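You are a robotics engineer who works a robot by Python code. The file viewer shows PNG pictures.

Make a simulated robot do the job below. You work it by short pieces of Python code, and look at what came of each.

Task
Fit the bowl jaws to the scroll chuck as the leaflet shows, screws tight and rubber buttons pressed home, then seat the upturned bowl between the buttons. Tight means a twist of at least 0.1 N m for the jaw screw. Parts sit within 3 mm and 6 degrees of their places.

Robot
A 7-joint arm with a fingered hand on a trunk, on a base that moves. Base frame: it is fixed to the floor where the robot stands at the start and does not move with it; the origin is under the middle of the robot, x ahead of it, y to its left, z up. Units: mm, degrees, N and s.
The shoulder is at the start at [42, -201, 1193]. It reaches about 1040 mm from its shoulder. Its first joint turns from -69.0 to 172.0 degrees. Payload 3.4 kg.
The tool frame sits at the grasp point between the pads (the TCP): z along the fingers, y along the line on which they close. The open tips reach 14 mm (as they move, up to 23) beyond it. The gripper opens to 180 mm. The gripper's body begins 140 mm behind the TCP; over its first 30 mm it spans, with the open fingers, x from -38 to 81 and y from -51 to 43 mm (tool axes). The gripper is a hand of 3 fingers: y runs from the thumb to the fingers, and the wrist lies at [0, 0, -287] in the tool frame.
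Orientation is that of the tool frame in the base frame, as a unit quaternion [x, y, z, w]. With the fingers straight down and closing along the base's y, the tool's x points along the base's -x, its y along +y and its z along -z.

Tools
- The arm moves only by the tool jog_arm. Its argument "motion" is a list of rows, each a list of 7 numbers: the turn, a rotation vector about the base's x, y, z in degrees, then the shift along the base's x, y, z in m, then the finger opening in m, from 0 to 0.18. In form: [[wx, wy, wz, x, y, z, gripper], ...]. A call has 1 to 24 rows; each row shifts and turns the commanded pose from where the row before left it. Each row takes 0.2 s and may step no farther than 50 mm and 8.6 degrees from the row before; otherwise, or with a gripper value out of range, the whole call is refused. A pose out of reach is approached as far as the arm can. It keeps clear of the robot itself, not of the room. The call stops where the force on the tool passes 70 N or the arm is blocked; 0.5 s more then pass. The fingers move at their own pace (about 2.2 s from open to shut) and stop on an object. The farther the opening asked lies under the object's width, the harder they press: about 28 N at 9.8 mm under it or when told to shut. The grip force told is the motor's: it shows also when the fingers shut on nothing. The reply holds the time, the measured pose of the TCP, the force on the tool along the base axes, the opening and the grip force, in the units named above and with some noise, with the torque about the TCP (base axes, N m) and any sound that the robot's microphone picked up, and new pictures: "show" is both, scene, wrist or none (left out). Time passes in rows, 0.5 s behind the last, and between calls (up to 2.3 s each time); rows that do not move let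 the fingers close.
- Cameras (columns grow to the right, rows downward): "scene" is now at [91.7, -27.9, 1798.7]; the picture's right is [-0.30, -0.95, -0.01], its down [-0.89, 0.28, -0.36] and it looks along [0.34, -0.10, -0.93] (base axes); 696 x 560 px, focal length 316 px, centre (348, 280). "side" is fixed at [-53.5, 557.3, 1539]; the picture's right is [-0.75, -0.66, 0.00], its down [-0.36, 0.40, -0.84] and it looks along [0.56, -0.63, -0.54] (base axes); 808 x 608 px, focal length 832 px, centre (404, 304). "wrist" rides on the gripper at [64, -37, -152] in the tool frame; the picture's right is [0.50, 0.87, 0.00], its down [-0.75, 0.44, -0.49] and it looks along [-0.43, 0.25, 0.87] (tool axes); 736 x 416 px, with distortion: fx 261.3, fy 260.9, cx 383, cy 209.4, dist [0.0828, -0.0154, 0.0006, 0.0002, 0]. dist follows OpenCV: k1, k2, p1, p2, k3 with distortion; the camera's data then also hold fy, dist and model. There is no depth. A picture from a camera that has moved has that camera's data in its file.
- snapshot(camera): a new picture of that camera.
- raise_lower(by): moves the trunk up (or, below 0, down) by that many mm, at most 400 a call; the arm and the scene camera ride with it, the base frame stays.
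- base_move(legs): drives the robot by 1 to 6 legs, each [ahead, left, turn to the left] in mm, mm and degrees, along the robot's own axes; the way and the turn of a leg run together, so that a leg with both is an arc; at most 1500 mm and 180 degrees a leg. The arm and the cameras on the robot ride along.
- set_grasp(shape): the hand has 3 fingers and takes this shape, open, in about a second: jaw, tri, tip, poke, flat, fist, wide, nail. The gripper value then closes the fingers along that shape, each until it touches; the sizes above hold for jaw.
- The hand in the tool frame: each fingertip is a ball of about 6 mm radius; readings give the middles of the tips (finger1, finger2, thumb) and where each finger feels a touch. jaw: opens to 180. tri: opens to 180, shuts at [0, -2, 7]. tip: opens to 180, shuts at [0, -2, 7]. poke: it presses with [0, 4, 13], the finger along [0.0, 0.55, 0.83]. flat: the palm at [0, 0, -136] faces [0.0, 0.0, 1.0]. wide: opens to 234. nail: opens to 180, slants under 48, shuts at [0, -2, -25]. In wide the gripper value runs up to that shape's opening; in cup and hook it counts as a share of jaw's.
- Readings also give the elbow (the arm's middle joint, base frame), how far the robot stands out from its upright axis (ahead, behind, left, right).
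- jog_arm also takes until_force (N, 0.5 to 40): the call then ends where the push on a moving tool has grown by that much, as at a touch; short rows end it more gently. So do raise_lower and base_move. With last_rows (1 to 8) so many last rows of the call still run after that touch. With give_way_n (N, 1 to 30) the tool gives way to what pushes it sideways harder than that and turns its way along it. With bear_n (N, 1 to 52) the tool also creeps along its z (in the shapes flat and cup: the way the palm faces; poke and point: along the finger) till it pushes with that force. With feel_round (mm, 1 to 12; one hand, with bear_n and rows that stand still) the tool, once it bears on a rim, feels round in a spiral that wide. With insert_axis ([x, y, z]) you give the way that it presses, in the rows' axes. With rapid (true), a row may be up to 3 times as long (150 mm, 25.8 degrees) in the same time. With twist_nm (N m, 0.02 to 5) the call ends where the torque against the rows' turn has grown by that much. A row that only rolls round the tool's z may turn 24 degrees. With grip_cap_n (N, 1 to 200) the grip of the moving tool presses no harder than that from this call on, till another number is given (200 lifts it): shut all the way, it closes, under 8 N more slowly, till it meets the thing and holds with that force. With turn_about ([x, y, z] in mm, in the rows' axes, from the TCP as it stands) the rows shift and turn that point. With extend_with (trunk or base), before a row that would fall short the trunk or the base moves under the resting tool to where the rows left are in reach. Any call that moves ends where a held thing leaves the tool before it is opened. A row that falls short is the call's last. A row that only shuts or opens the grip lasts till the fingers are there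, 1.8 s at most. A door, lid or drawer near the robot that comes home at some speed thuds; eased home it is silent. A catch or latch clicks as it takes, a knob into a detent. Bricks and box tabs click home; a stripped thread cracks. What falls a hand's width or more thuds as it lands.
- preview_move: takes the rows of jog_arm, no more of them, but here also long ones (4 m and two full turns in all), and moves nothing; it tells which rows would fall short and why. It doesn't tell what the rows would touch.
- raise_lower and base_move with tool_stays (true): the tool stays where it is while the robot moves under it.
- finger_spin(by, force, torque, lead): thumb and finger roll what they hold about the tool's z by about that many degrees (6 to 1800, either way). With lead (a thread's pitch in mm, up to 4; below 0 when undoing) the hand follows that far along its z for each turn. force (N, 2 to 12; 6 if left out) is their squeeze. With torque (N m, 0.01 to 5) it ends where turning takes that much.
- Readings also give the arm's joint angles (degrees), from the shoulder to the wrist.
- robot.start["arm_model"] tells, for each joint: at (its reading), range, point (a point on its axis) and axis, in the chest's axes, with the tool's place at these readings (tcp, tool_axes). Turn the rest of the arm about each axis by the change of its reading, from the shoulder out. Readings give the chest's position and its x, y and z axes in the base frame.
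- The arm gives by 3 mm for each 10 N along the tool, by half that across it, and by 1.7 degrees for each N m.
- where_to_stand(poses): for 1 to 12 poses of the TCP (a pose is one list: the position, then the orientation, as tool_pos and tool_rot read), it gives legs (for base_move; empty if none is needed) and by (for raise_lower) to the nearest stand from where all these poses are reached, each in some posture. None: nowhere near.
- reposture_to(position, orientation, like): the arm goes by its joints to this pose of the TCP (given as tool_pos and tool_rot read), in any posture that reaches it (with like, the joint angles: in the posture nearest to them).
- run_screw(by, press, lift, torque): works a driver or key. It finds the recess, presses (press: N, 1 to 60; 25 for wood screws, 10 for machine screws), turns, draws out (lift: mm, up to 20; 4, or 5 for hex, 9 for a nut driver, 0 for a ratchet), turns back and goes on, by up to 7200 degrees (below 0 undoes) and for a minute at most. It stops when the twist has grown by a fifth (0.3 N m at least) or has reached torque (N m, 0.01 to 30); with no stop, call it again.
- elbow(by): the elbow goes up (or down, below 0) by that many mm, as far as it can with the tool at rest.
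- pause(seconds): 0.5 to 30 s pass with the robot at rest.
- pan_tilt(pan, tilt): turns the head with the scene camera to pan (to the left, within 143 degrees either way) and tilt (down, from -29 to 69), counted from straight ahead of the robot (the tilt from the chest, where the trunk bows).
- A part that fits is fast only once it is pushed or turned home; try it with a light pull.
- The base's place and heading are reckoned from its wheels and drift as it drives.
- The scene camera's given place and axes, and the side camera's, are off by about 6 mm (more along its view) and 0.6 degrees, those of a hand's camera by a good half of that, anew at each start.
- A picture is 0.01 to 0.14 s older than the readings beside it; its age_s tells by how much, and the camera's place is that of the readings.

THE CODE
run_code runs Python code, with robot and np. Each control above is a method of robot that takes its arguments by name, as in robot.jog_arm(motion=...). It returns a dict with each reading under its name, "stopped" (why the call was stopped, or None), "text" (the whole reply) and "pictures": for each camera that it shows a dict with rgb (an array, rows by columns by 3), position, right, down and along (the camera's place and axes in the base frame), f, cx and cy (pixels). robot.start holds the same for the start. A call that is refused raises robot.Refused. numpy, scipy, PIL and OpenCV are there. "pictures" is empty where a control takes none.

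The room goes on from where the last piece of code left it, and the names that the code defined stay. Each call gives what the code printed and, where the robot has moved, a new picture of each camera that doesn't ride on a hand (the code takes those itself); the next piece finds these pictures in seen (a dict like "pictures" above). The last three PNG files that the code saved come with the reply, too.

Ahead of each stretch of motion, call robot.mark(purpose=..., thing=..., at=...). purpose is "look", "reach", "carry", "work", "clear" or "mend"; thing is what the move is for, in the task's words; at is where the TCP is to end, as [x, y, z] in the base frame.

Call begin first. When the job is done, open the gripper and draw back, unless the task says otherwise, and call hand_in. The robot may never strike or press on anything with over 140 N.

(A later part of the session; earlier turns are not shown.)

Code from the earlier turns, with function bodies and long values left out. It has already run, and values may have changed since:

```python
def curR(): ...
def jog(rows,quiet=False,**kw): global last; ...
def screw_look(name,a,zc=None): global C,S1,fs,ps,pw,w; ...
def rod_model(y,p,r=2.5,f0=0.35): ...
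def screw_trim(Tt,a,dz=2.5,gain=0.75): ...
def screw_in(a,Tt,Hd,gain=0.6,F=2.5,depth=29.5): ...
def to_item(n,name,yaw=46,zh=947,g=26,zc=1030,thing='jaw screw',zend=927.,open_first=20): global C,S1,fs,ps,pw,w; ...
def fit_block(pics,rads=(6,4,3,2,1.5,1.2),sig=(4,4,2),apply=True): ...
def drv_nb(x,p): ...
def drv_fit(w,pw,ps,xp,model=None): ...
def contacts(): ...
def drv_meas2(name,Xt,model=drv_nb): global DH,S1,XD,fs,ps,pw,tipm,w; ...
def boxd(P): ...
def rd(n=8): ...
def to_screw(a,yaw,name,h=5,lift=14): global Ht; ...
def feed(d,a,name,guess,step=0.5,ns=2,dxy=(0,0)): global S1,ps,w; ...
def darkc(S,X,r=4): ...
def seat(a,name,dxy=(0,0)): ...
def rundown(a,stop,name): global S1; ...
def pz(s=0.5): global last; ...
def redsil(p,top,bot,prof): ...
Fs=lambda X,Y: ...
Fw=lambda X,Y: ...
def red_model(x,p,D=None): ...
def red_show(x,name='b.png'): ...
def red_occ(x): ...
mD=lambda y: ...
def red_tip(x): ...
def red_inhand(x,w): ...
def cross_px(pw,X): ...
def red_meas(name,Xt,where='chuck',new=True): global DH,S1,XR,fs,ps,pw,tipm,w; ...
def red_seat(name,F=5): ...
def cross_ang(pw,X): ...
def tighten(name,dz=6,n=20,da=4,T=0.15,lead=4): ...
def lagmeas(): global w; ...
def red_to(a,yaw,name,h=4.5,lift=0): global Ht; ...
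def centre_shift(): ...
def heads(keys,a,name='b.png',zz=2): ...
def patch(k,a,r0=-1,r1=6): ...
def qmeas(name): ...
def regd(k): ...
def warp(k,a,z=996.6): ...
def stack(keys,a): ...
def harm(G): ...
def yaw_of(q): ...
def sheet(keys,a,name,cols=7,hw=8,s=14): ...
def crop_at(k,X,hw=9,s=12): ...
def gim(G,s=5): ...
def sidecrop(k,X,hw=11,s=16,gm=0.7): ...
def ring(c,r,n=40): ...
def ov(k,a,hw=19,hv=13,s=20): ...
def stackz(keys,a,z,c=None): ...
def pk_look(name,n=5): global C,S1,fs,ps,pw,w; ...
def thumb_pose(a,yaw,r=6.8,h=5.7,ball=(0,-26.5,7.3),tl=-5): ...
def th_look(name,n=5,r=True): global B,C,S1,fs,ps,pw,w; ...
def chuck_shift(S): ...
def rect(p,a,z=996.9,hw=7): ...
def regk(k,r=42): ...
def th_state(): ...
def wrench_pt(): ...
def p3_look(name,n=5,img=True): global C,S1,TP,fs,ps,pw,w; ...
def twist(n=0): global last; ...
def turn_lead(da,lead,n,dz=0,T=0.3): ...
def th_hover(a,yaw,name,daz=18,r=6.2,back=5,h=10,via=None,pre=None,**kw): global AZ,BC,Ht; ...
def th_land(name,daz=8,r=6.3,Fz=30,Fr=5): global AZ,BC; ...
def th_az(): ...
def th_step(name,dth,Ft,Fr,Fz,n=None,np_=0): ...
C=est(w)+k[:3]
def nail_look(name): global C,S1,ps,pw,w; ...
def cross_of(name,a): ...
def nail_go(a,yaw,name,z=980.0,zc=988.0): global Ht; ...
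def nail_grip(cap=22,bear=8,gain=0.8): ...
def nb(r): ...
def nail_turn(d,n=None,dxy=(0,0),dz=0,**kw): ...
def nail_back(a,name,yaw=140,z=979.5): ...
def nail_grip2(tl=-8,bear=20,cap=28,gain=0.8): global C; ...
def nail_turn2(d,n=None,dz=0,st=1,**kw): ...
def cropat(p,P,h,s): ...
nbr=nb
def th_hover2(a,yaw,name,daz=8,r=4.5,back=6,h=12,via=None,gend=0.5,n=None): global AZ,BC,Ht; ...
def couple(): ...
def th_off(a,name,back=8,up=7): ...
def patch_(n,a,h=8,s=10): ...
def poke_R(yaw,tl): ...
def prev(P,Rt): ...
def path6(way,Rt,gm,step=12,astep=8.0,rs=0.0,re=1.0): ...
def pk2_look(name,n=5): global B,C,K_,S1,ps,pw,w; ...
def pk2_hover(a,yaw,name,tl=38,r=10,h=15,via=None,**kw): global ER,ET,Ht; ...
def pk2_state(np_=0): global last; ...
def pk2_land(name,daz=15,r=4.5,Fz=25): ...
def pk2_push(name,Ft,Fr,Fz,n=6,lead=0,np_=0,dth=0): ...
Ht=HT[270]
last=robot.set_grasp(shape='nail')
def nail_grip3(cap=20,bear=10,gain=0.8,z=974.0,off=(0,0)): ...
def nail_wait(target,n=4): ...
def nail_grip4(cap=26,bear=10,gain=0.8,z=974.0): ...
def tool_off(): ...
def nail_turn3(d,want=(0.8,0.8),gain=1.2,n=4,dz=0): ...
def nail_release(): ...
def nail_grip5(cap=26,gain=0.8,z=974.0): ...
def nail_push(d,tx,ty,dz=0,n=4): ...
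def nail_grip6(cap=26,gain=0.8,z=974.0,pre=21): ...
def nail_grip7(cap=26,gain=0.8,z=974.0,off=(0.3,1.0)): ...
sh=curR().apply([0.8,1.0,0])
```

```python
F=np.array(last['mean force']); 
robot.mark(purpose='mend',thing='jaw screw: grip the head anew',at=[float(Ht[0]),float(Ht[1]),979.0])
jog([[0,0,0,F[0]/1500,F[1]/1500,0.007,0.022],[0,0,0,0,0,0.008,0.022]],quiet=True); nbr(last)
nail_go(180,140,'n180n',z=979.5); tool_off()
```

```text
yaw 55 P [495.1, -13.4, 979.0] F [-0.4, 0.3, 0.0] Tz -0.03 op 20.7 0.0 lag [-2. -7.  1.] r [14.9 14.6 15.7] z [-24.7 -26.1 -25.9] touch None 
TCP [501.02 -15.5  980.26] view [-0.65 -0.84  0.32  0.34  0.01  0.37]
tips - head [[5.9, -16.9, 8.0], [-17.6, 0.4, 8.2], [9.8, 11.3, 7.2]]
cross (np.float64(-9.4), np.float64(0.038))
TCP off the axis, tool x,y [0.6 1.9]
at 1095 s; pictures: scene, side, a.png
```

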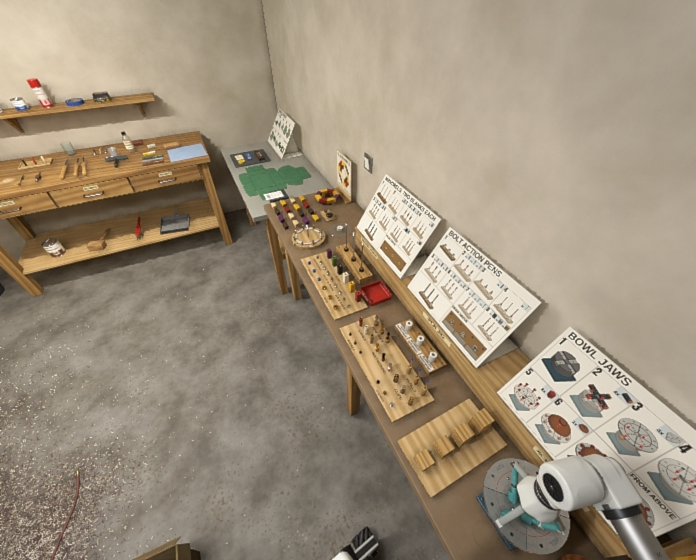

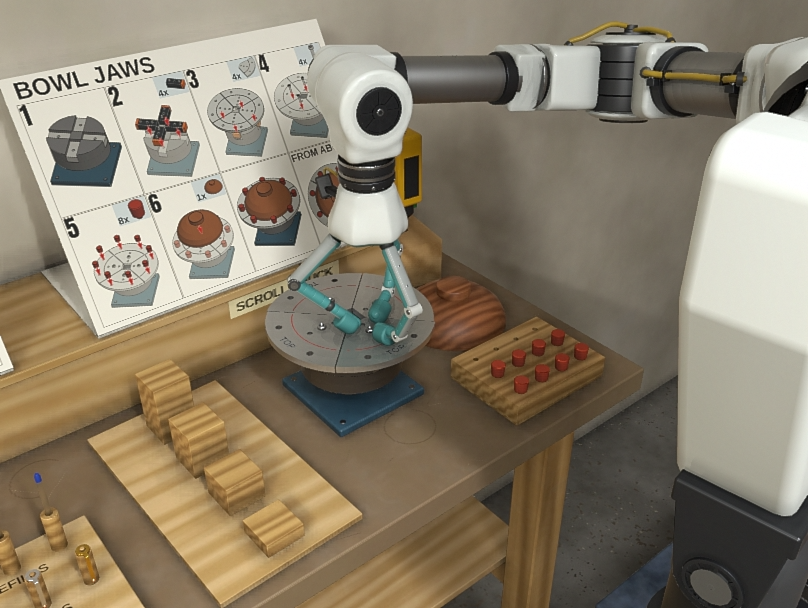

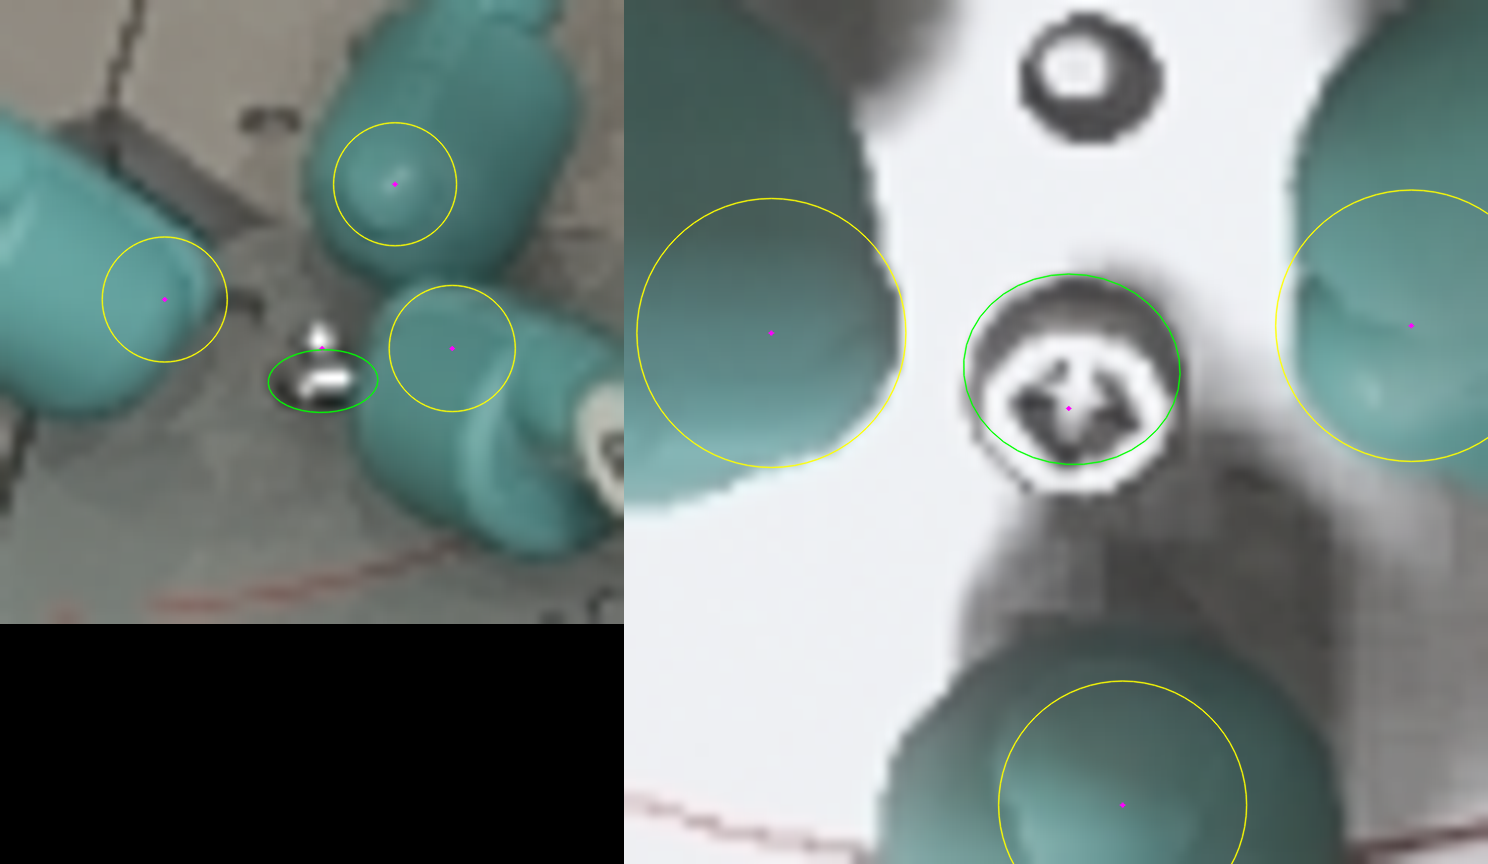

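```python
robot.mark(purpose='work',thing='jaw screw: tighten with the fingertips',at=[float(Ht[0]),float(Ht[1]),972.5])
e=Ht[:2]+curR().apply([0.3,0.5,0])[:2]-C[:2]
jog([[0,0,0,e[0]*.6/1000,e[1]*.6/1000,-0.0035,0.022],[0,0,0,0,0,-0.002,0.018]],quiet=True); nbr(last)
jog([[0,0,0,0,0,0,0.0]]*2,grip_cap_n=9,quiet=True); nbr(last)
nail_look('n180o'); tool_off()
```

```text
yaw 140 P [501.8, -14.4, 975.7] F [0.2, -1.1, 1.2] Tz 0.0 op 17.6 0.1 lag [-1. -1. -2.] r [13.9 14.4 15. ] z [-25.6 -25.5 -24.2] touch [None, None, [1.3, -13.8, -17.9]] 
yaw 140 P [500.3, -14.2, 975.7] F [-0.54, -0.14, 2.27] Tz 0.0 op 6.4 9.4 lag [-8. -2. -2.] r [9.2 9.7 7.2] z [-26.3 -25.3 -26.6] touch [[4.1, 1.5, -19.2], [-4.5, 1.7, -21.2], [-1.3, -6.1, -21.4]] 
TCP [500.83 -14.53 975.63] view [ 0.3  -0.24 -0.18  0.3  -0.05  0.25]
tips - head [[3.3, -9.1, 4.5], [-10.5, 0.4, 3.5], [3.5, 4.7, 4.9]]
TCP off the axis, tool x,y [-0.2  1.3]
at 1098 s; pictures: scene, side, a.png
```

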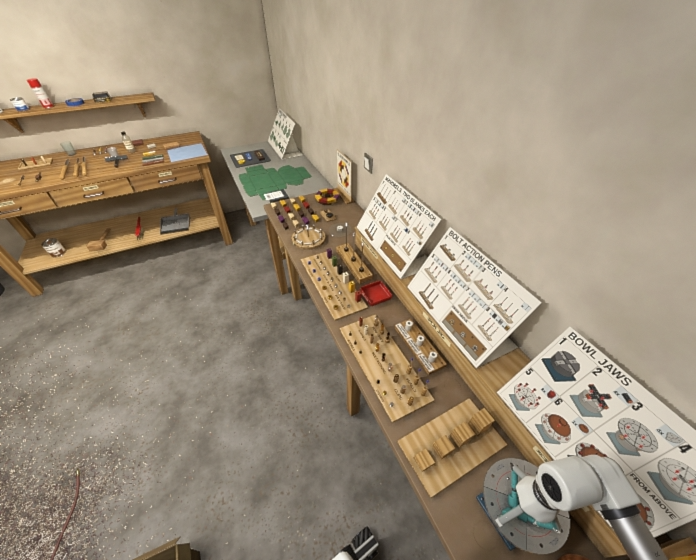

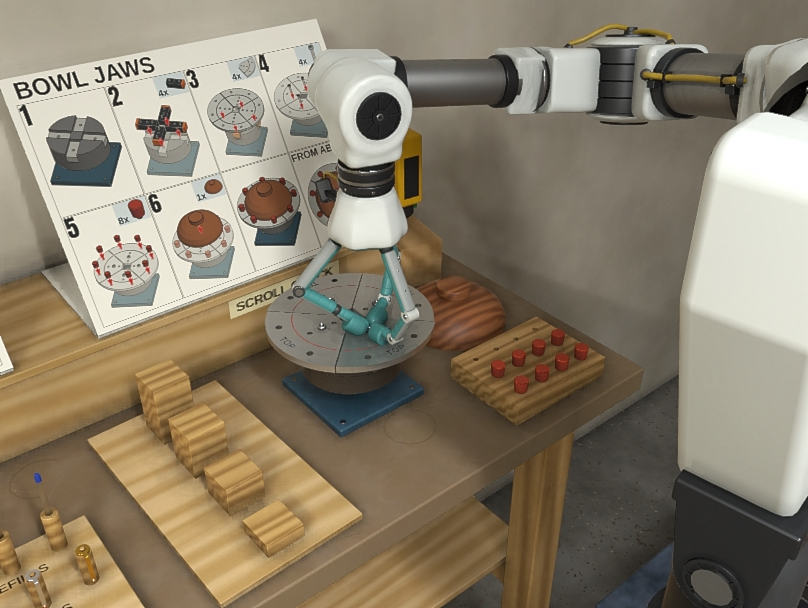

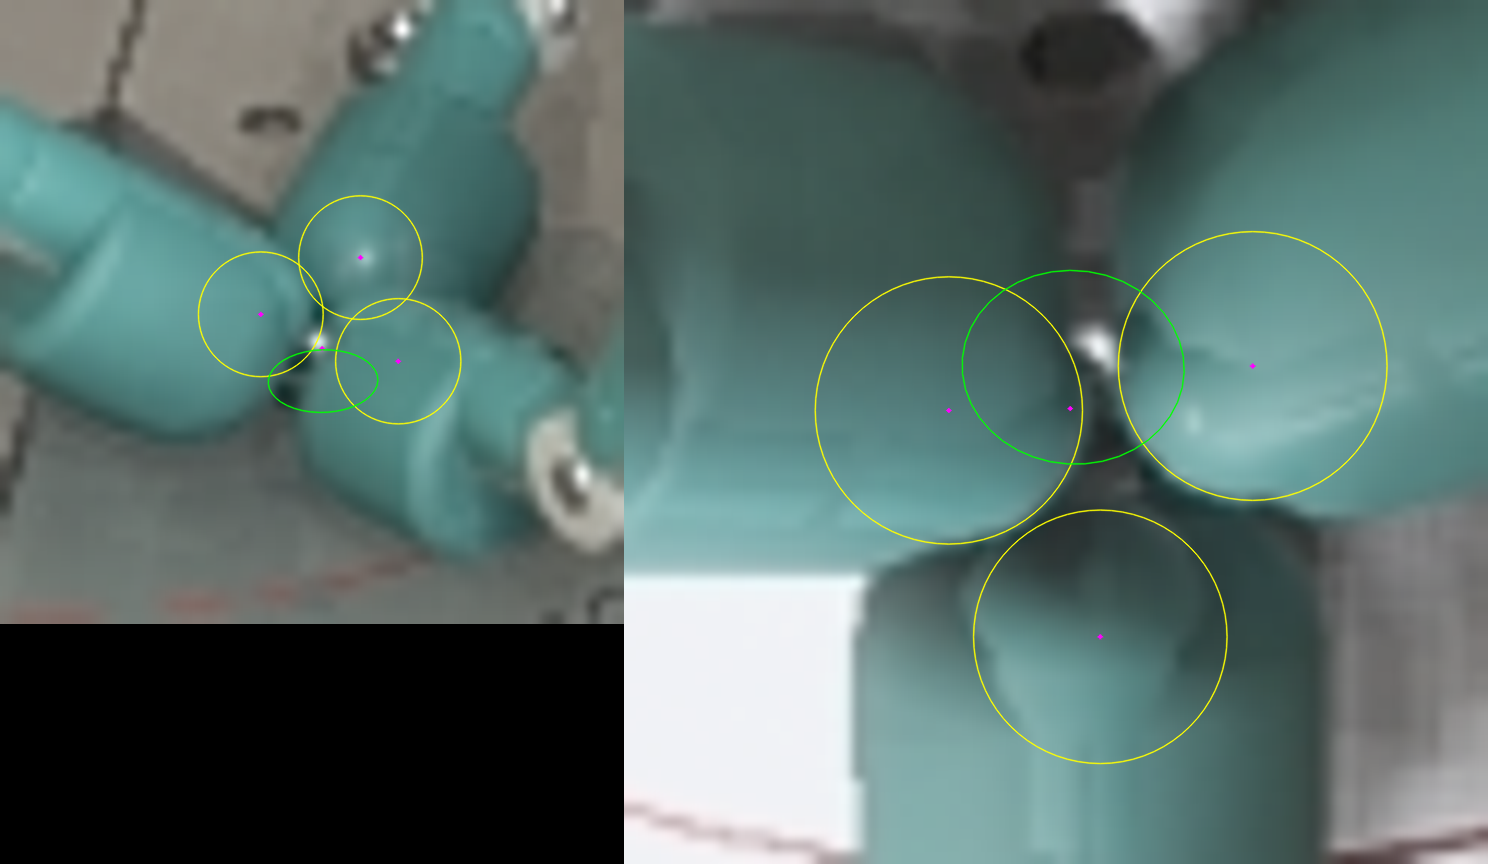

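```python
nail_turn(-10,n=3,dz=-8.5,grip_cap_n=5)
nail_look('n180p'); tool_off()
```

```text
yaw 130 P [500.6, -13.1, 974.2] F [-2.0, -1.12, 16.02] Tz 0.0 op 8.7 4.8 lag [-6. -8. -7.] r [ 9.8 10.8  6.9] z [-27.5 -26.2 -28.1] touch [[4.6, 2.2, -21.8], [-3.8, 2.9, -22.0], [-0.4, -5.2, -21.8]] 
TCP [501.26 -13.59 974.26] view [ 0.57 -0.32  0.18  0.3  -0.1   0.4 ]
tips - head [[1.9, -9.5, 4.3], [-11.2, 2.2, 3.0], [4.1, 5.0, 5.0]]
TCP off the axis, tool x,y [-0.4  0.3]
at 1099 s; pictures: scene, side, a.png
```

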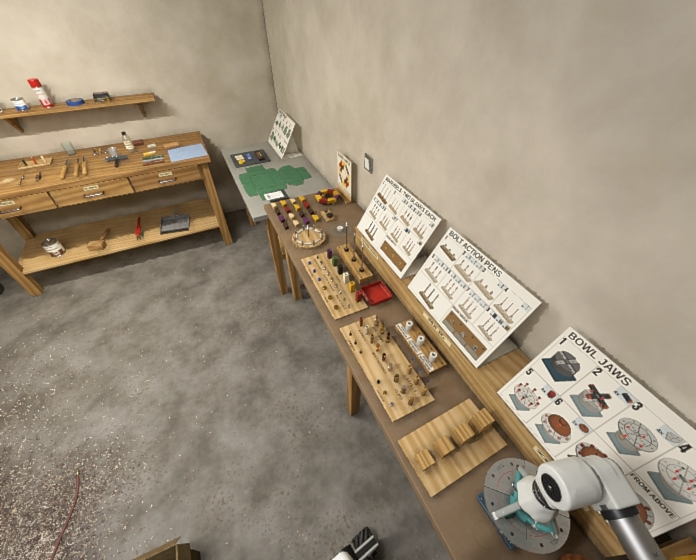

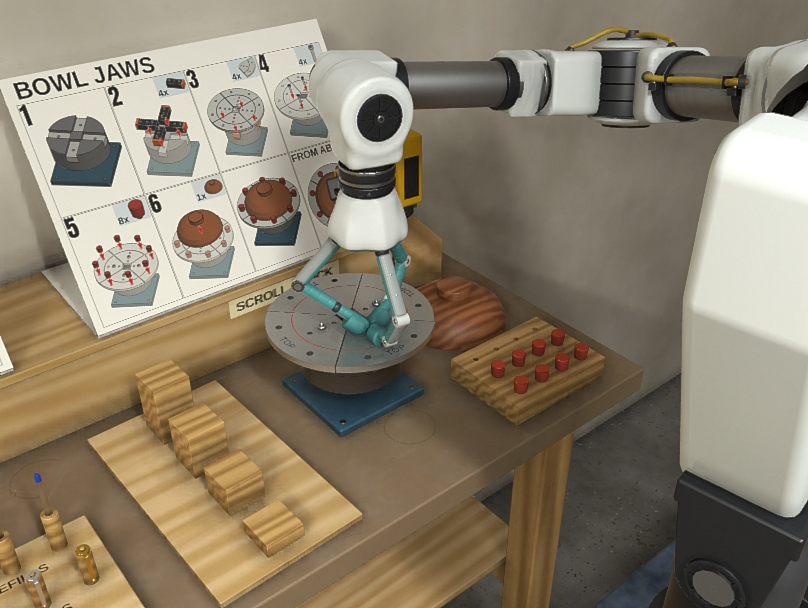

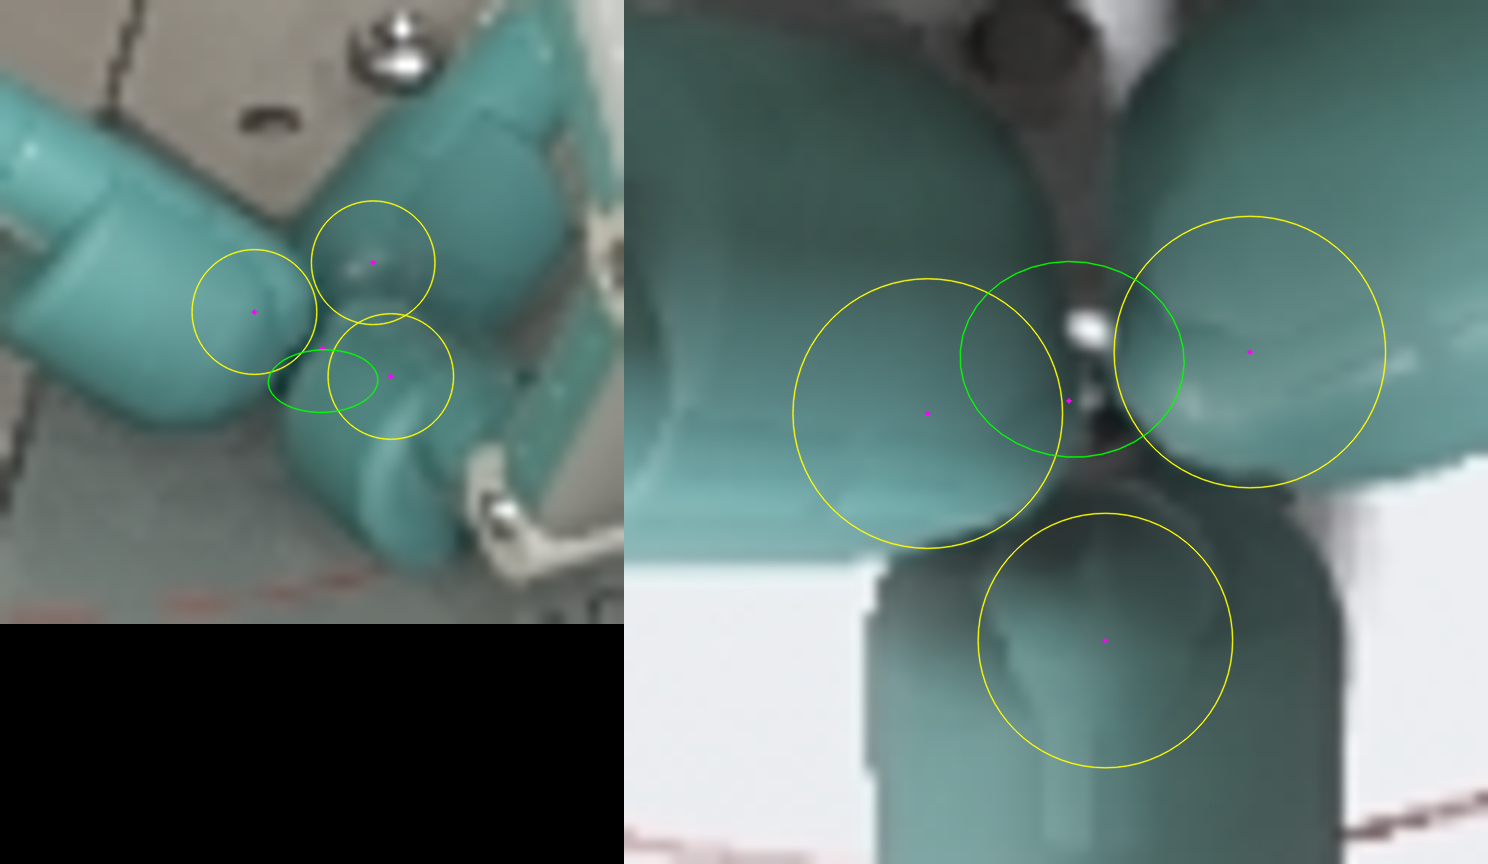

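```python
nail_turn(-20,n=3,dz=-1.0,grip_cap_n=4)
nail_look('n180q'); tool_off()
```

```text
yaw 110 P [500.9, -12.7, 974.0] F [-0.98, 0.26, 19.48] Tz 0.05 op 8.8 3.6 lag [ -6. -13.  -7.] r [9.7 8.8 6.9] z [-27.1 -26.2 -28.1] touch [[5.5, 3.5, -21.8], [-4.5, 3.4, -22.7], [-0.4, -4.8, -21.4]] 
TCP [501.49 -12.48 973.98] view [ 0.56  0.09 -0.26 -0.04 -0.1   0.12]
tips - head [[-1.4, -8.6, 3.6], [-8.5, 5.0, 2.7], [5.5, 4.1, 4.8]]
TCP off the axis, tool x,y [-1.2 -0.1]
at 1100 s; pictures: scene, side, a.png
```

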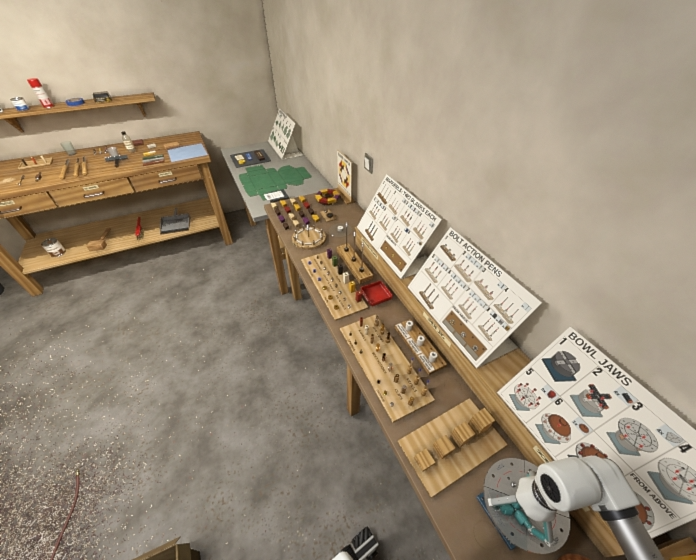

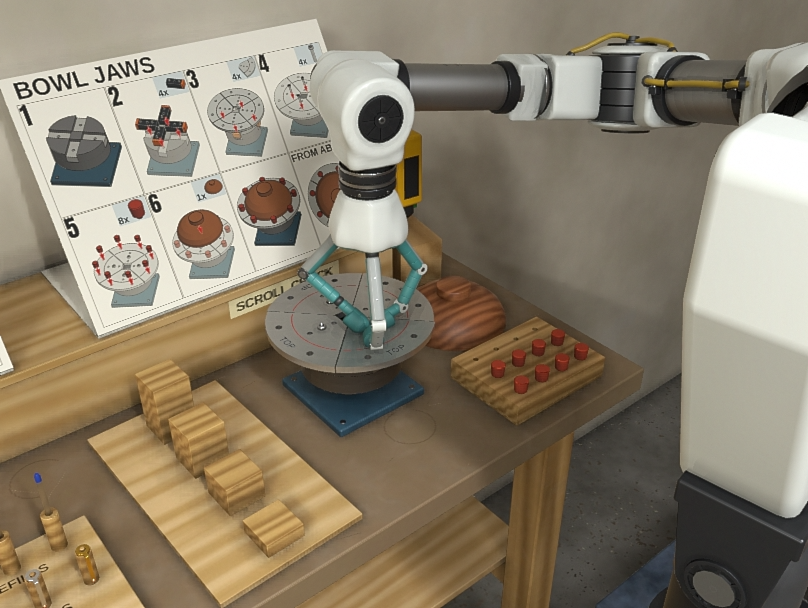

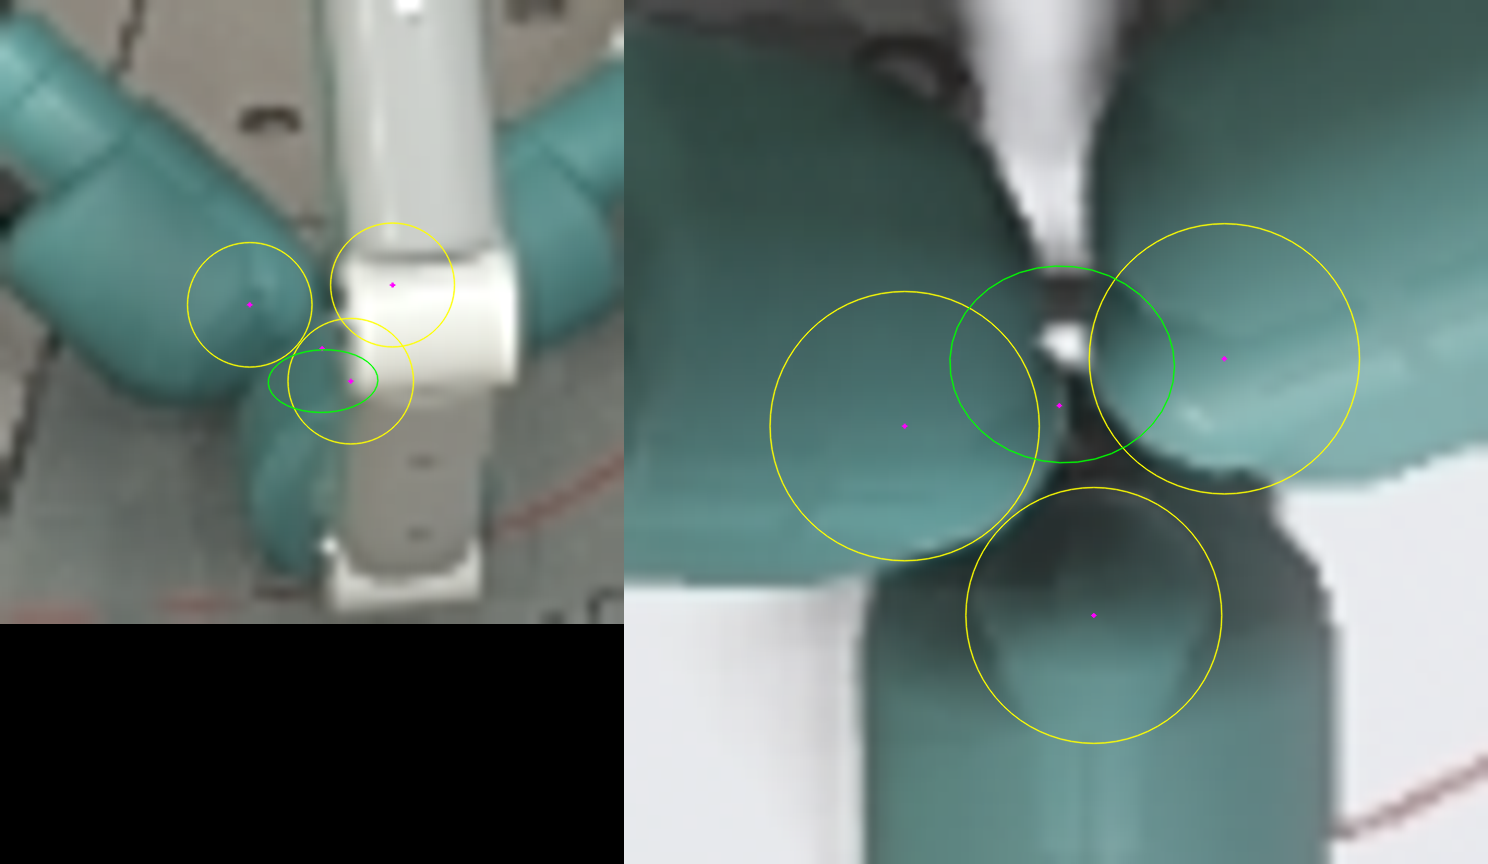

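```python
nail_turn(-8,n=2,dxy=curR().apply([1.2,-2.2,0])[:2],dz=0.5)
nail_look('n180r'); tool_off()
```

```text
yaw 102 P [503.0, -12.8, 973.1] F [-2.99, 1.01, 18.71] Tz 0.03 op 8.5 4.3 lag [ -6. -14.   2.] r [ 9.7 10.   5.7] z [-27.1 -26.  -28.1] touch [[5.0, 3.2, -22.2], [-3.7, 4.0, -22.4], [-0.1, -4.0, -23.0]] 
TCP [502.76 -12.8  973.86] view [-0.22  0.12  0.52  0.04  0.03  0.39]
tips - head [[-1.3, -8.7, 3.5], [-7.6, 6.3, 2.4], [6.3, 1.8, 4.6]]
TCP off the axis, tool x,y [-0.7 -1.1]
at 1101 s; pictures: scene, side, a.png
```

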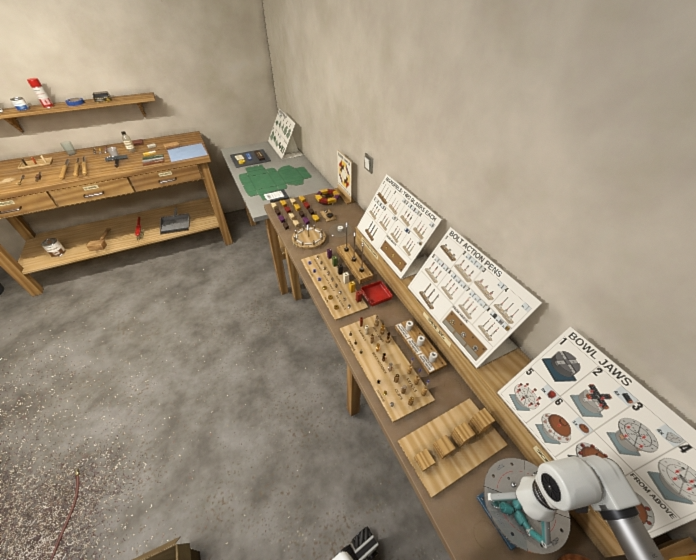

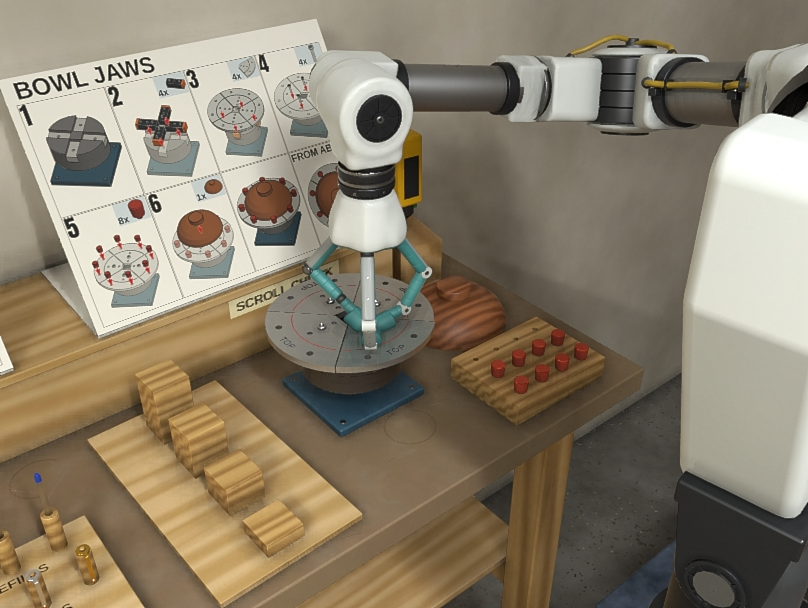

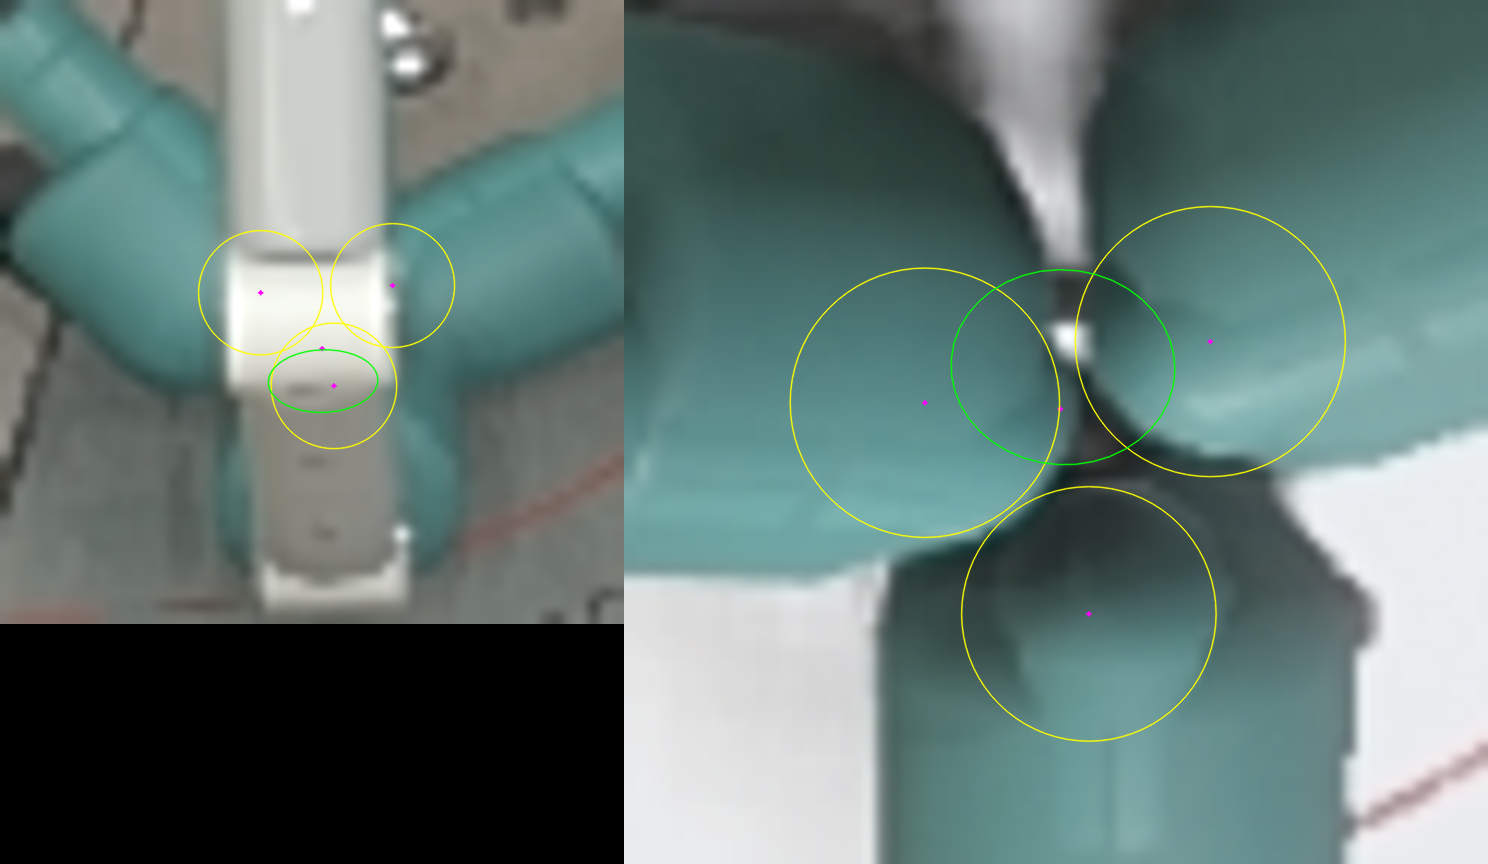

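```python
sh=curR().apply([0.3,1.2,0])
jog([[0,0,0,float(sh[0]/1000),float(sh[1]/1000),0.001,0.0108],[0,0,0,0,0,0,0.0108]],quiet=True); nbr(last)
nail_look('n180s'); tool_off()
```

```text
yaw 102 P [502.4, -13.1, 973.2] F [0.6, 2.8, 12.6] Tz 0.0 op 12.3 0.0 lag [-11. -16.   5.] r [ 9.7 10.7  5.8] z [-27.6 -26.2 -30. ] touch [[4.4, 3.4, -22.7], [-5.5, 3.4, -23.2], [0.3, -4.2, -24.1]] 
TCP [502.84 -13.26 972.83] view [ 0.46 -0.2  -0.18  0.04  0.02  0.3 ]
tips - head [[-0.2, -9.3, 3.0], [-8.2, 6.1, 1.6], [6.6, 1.1, 5.5]]
TCP off the axis, tool x,y [-0.2 -1.1]
at 1102 s; pictures: scene, side, a.png
```

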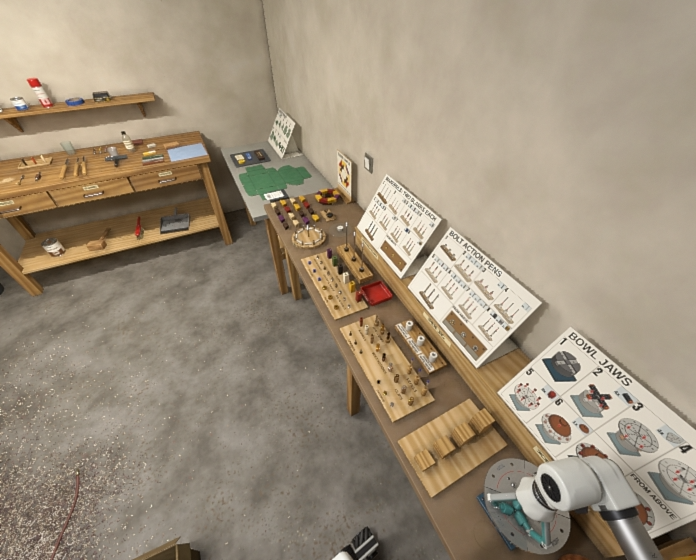

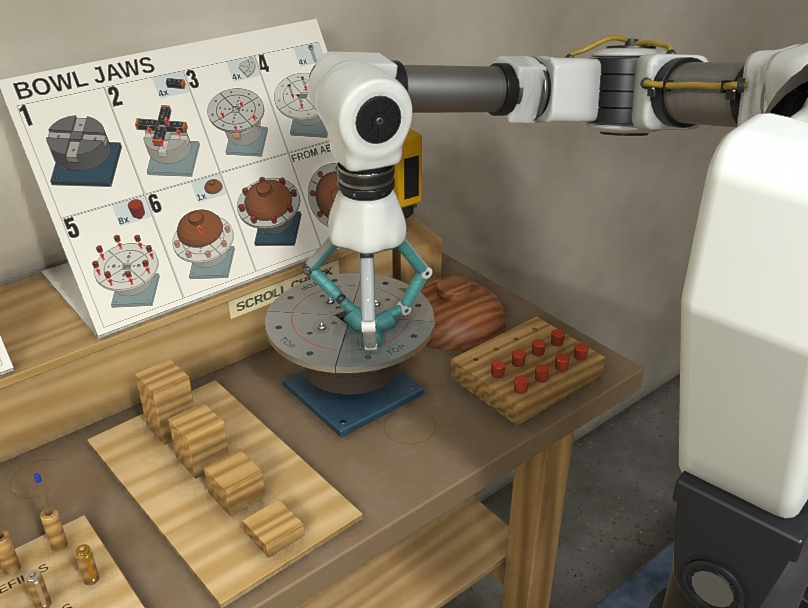

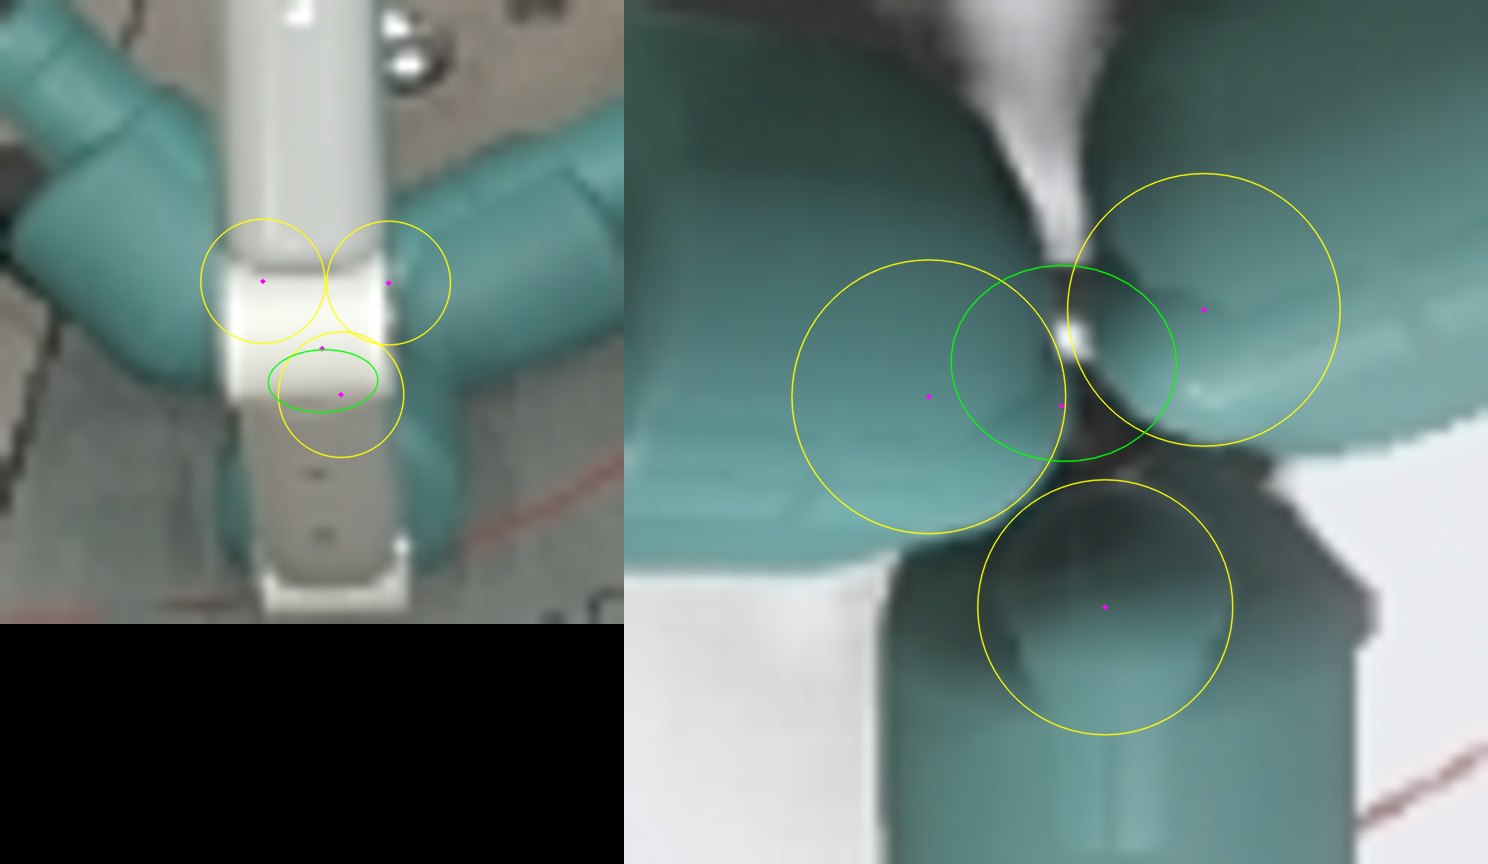

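```python
jog([[0,0,0,0.0004,0.0015,0.005,0.016]],quiet=True); nbr(last)
nail_look('n180t'); tool_off()
```

```text
yaw 102 P [503.2, -12.0, 972.9] F [0.1, 0.7, 3.1] Tz -0.01 op 16.8 0.0 lag [ -7. -13.   1.] r [14.7 13.7 10.9] z [-25.3 -26.8 -28.1] touch [[13.2, 5.5, -20.3], [-10.1, 8.8, -19.7], None] 
TCP [503.31 -12.67 972.85] view [ 0.09 -0.34 -0.32 -0.   -0.01  0.24]
tips - head [[-1.2, -13.4, 0.8], [-9.8, 8.8, 2.3], [12.2, 3.2, 3.6]]
TCP off the axis, tool x,y [-0.7 -1.7]
at 1102 s; pictures: scene, side, a.png
```

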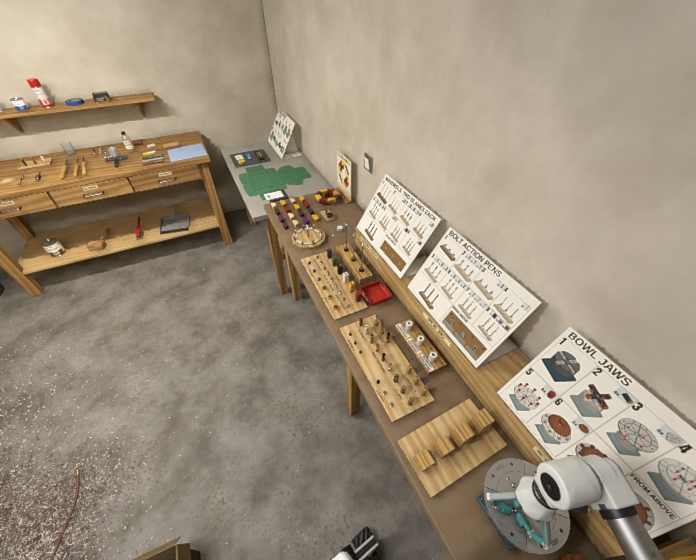

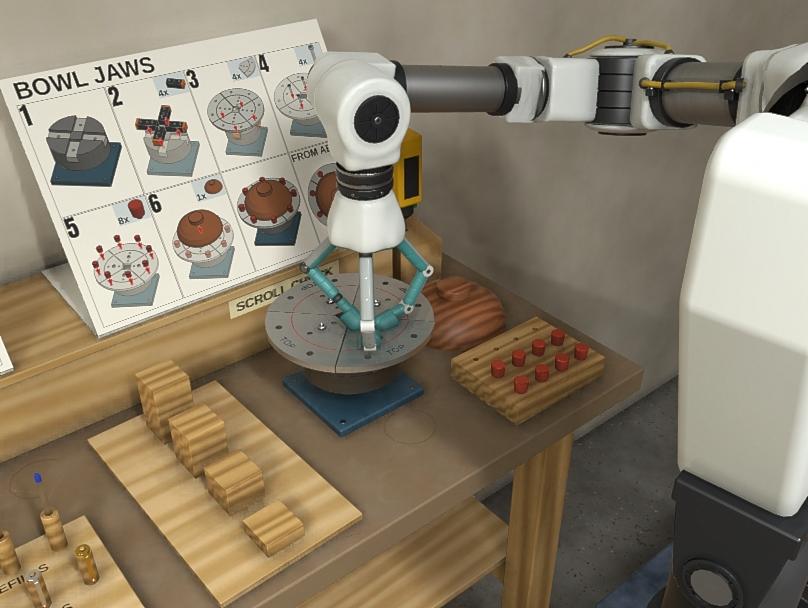

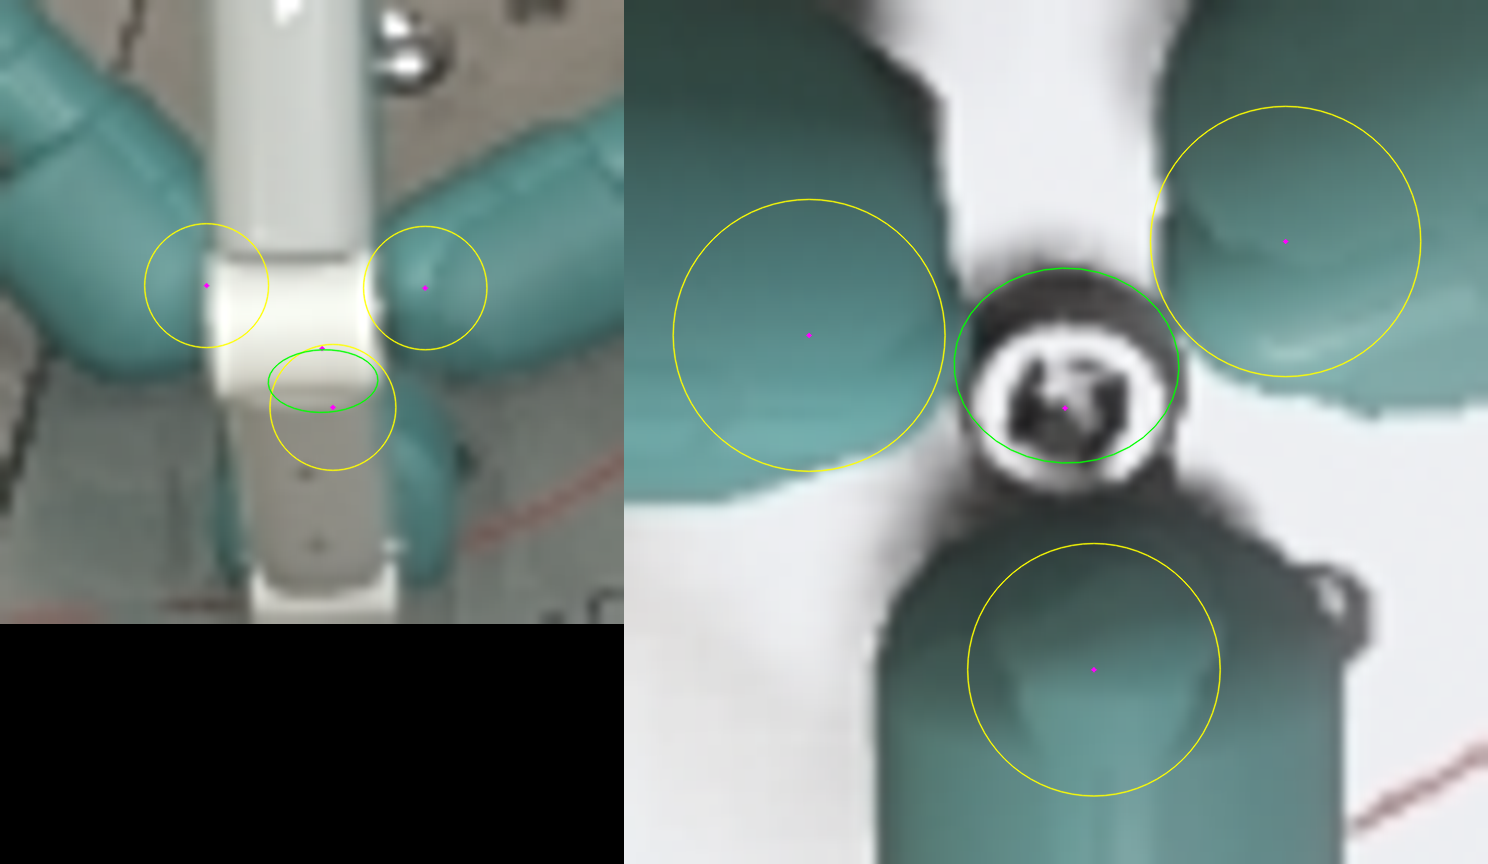

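```python
sh=curR().apply([0.6,1.8,0])
jog([[0,0,0,float(sh[0]/1000),float(sh[1]/1000),-0.001,0.0168],[0,0,0,0,0,-0.001,0.0168]]+[[0,0,0,0,0,-0.001,0.0]]*2+[[0,0,0,0,0,0,0.0]]*2,grip_cap_n=9,quiet=True); nbr(last)
nail_look('n180u'); tool_off()
```

```text
yaw 102 P [501.5, -13.4, 972.7] F [0.26, -0.27, 12.52] Tz 0.03 op 8.8 4.4 lag [-1. -4. -2.] r [10.5  9.5  8.4] z [-26.3 -26.2 -26.8] touch [[6.3, 3.2, -21.0], [-5.6, 3.6, -20.2], [0.2, -5.1, -23.3]] 
TCP [501.89 -13.31 973.05] view [0.31 0.04 0.32 0.09 0.01 0.31]
tips - head [[-3.0, -9.7, 1.9], [-6.9, 6.9, 1.8], [8.1, 2.3, 2.5]]
TCP off the axis, tool x,y [-0.4 -0.2]
at 1104 s; pictures: scene, side, a.png
```

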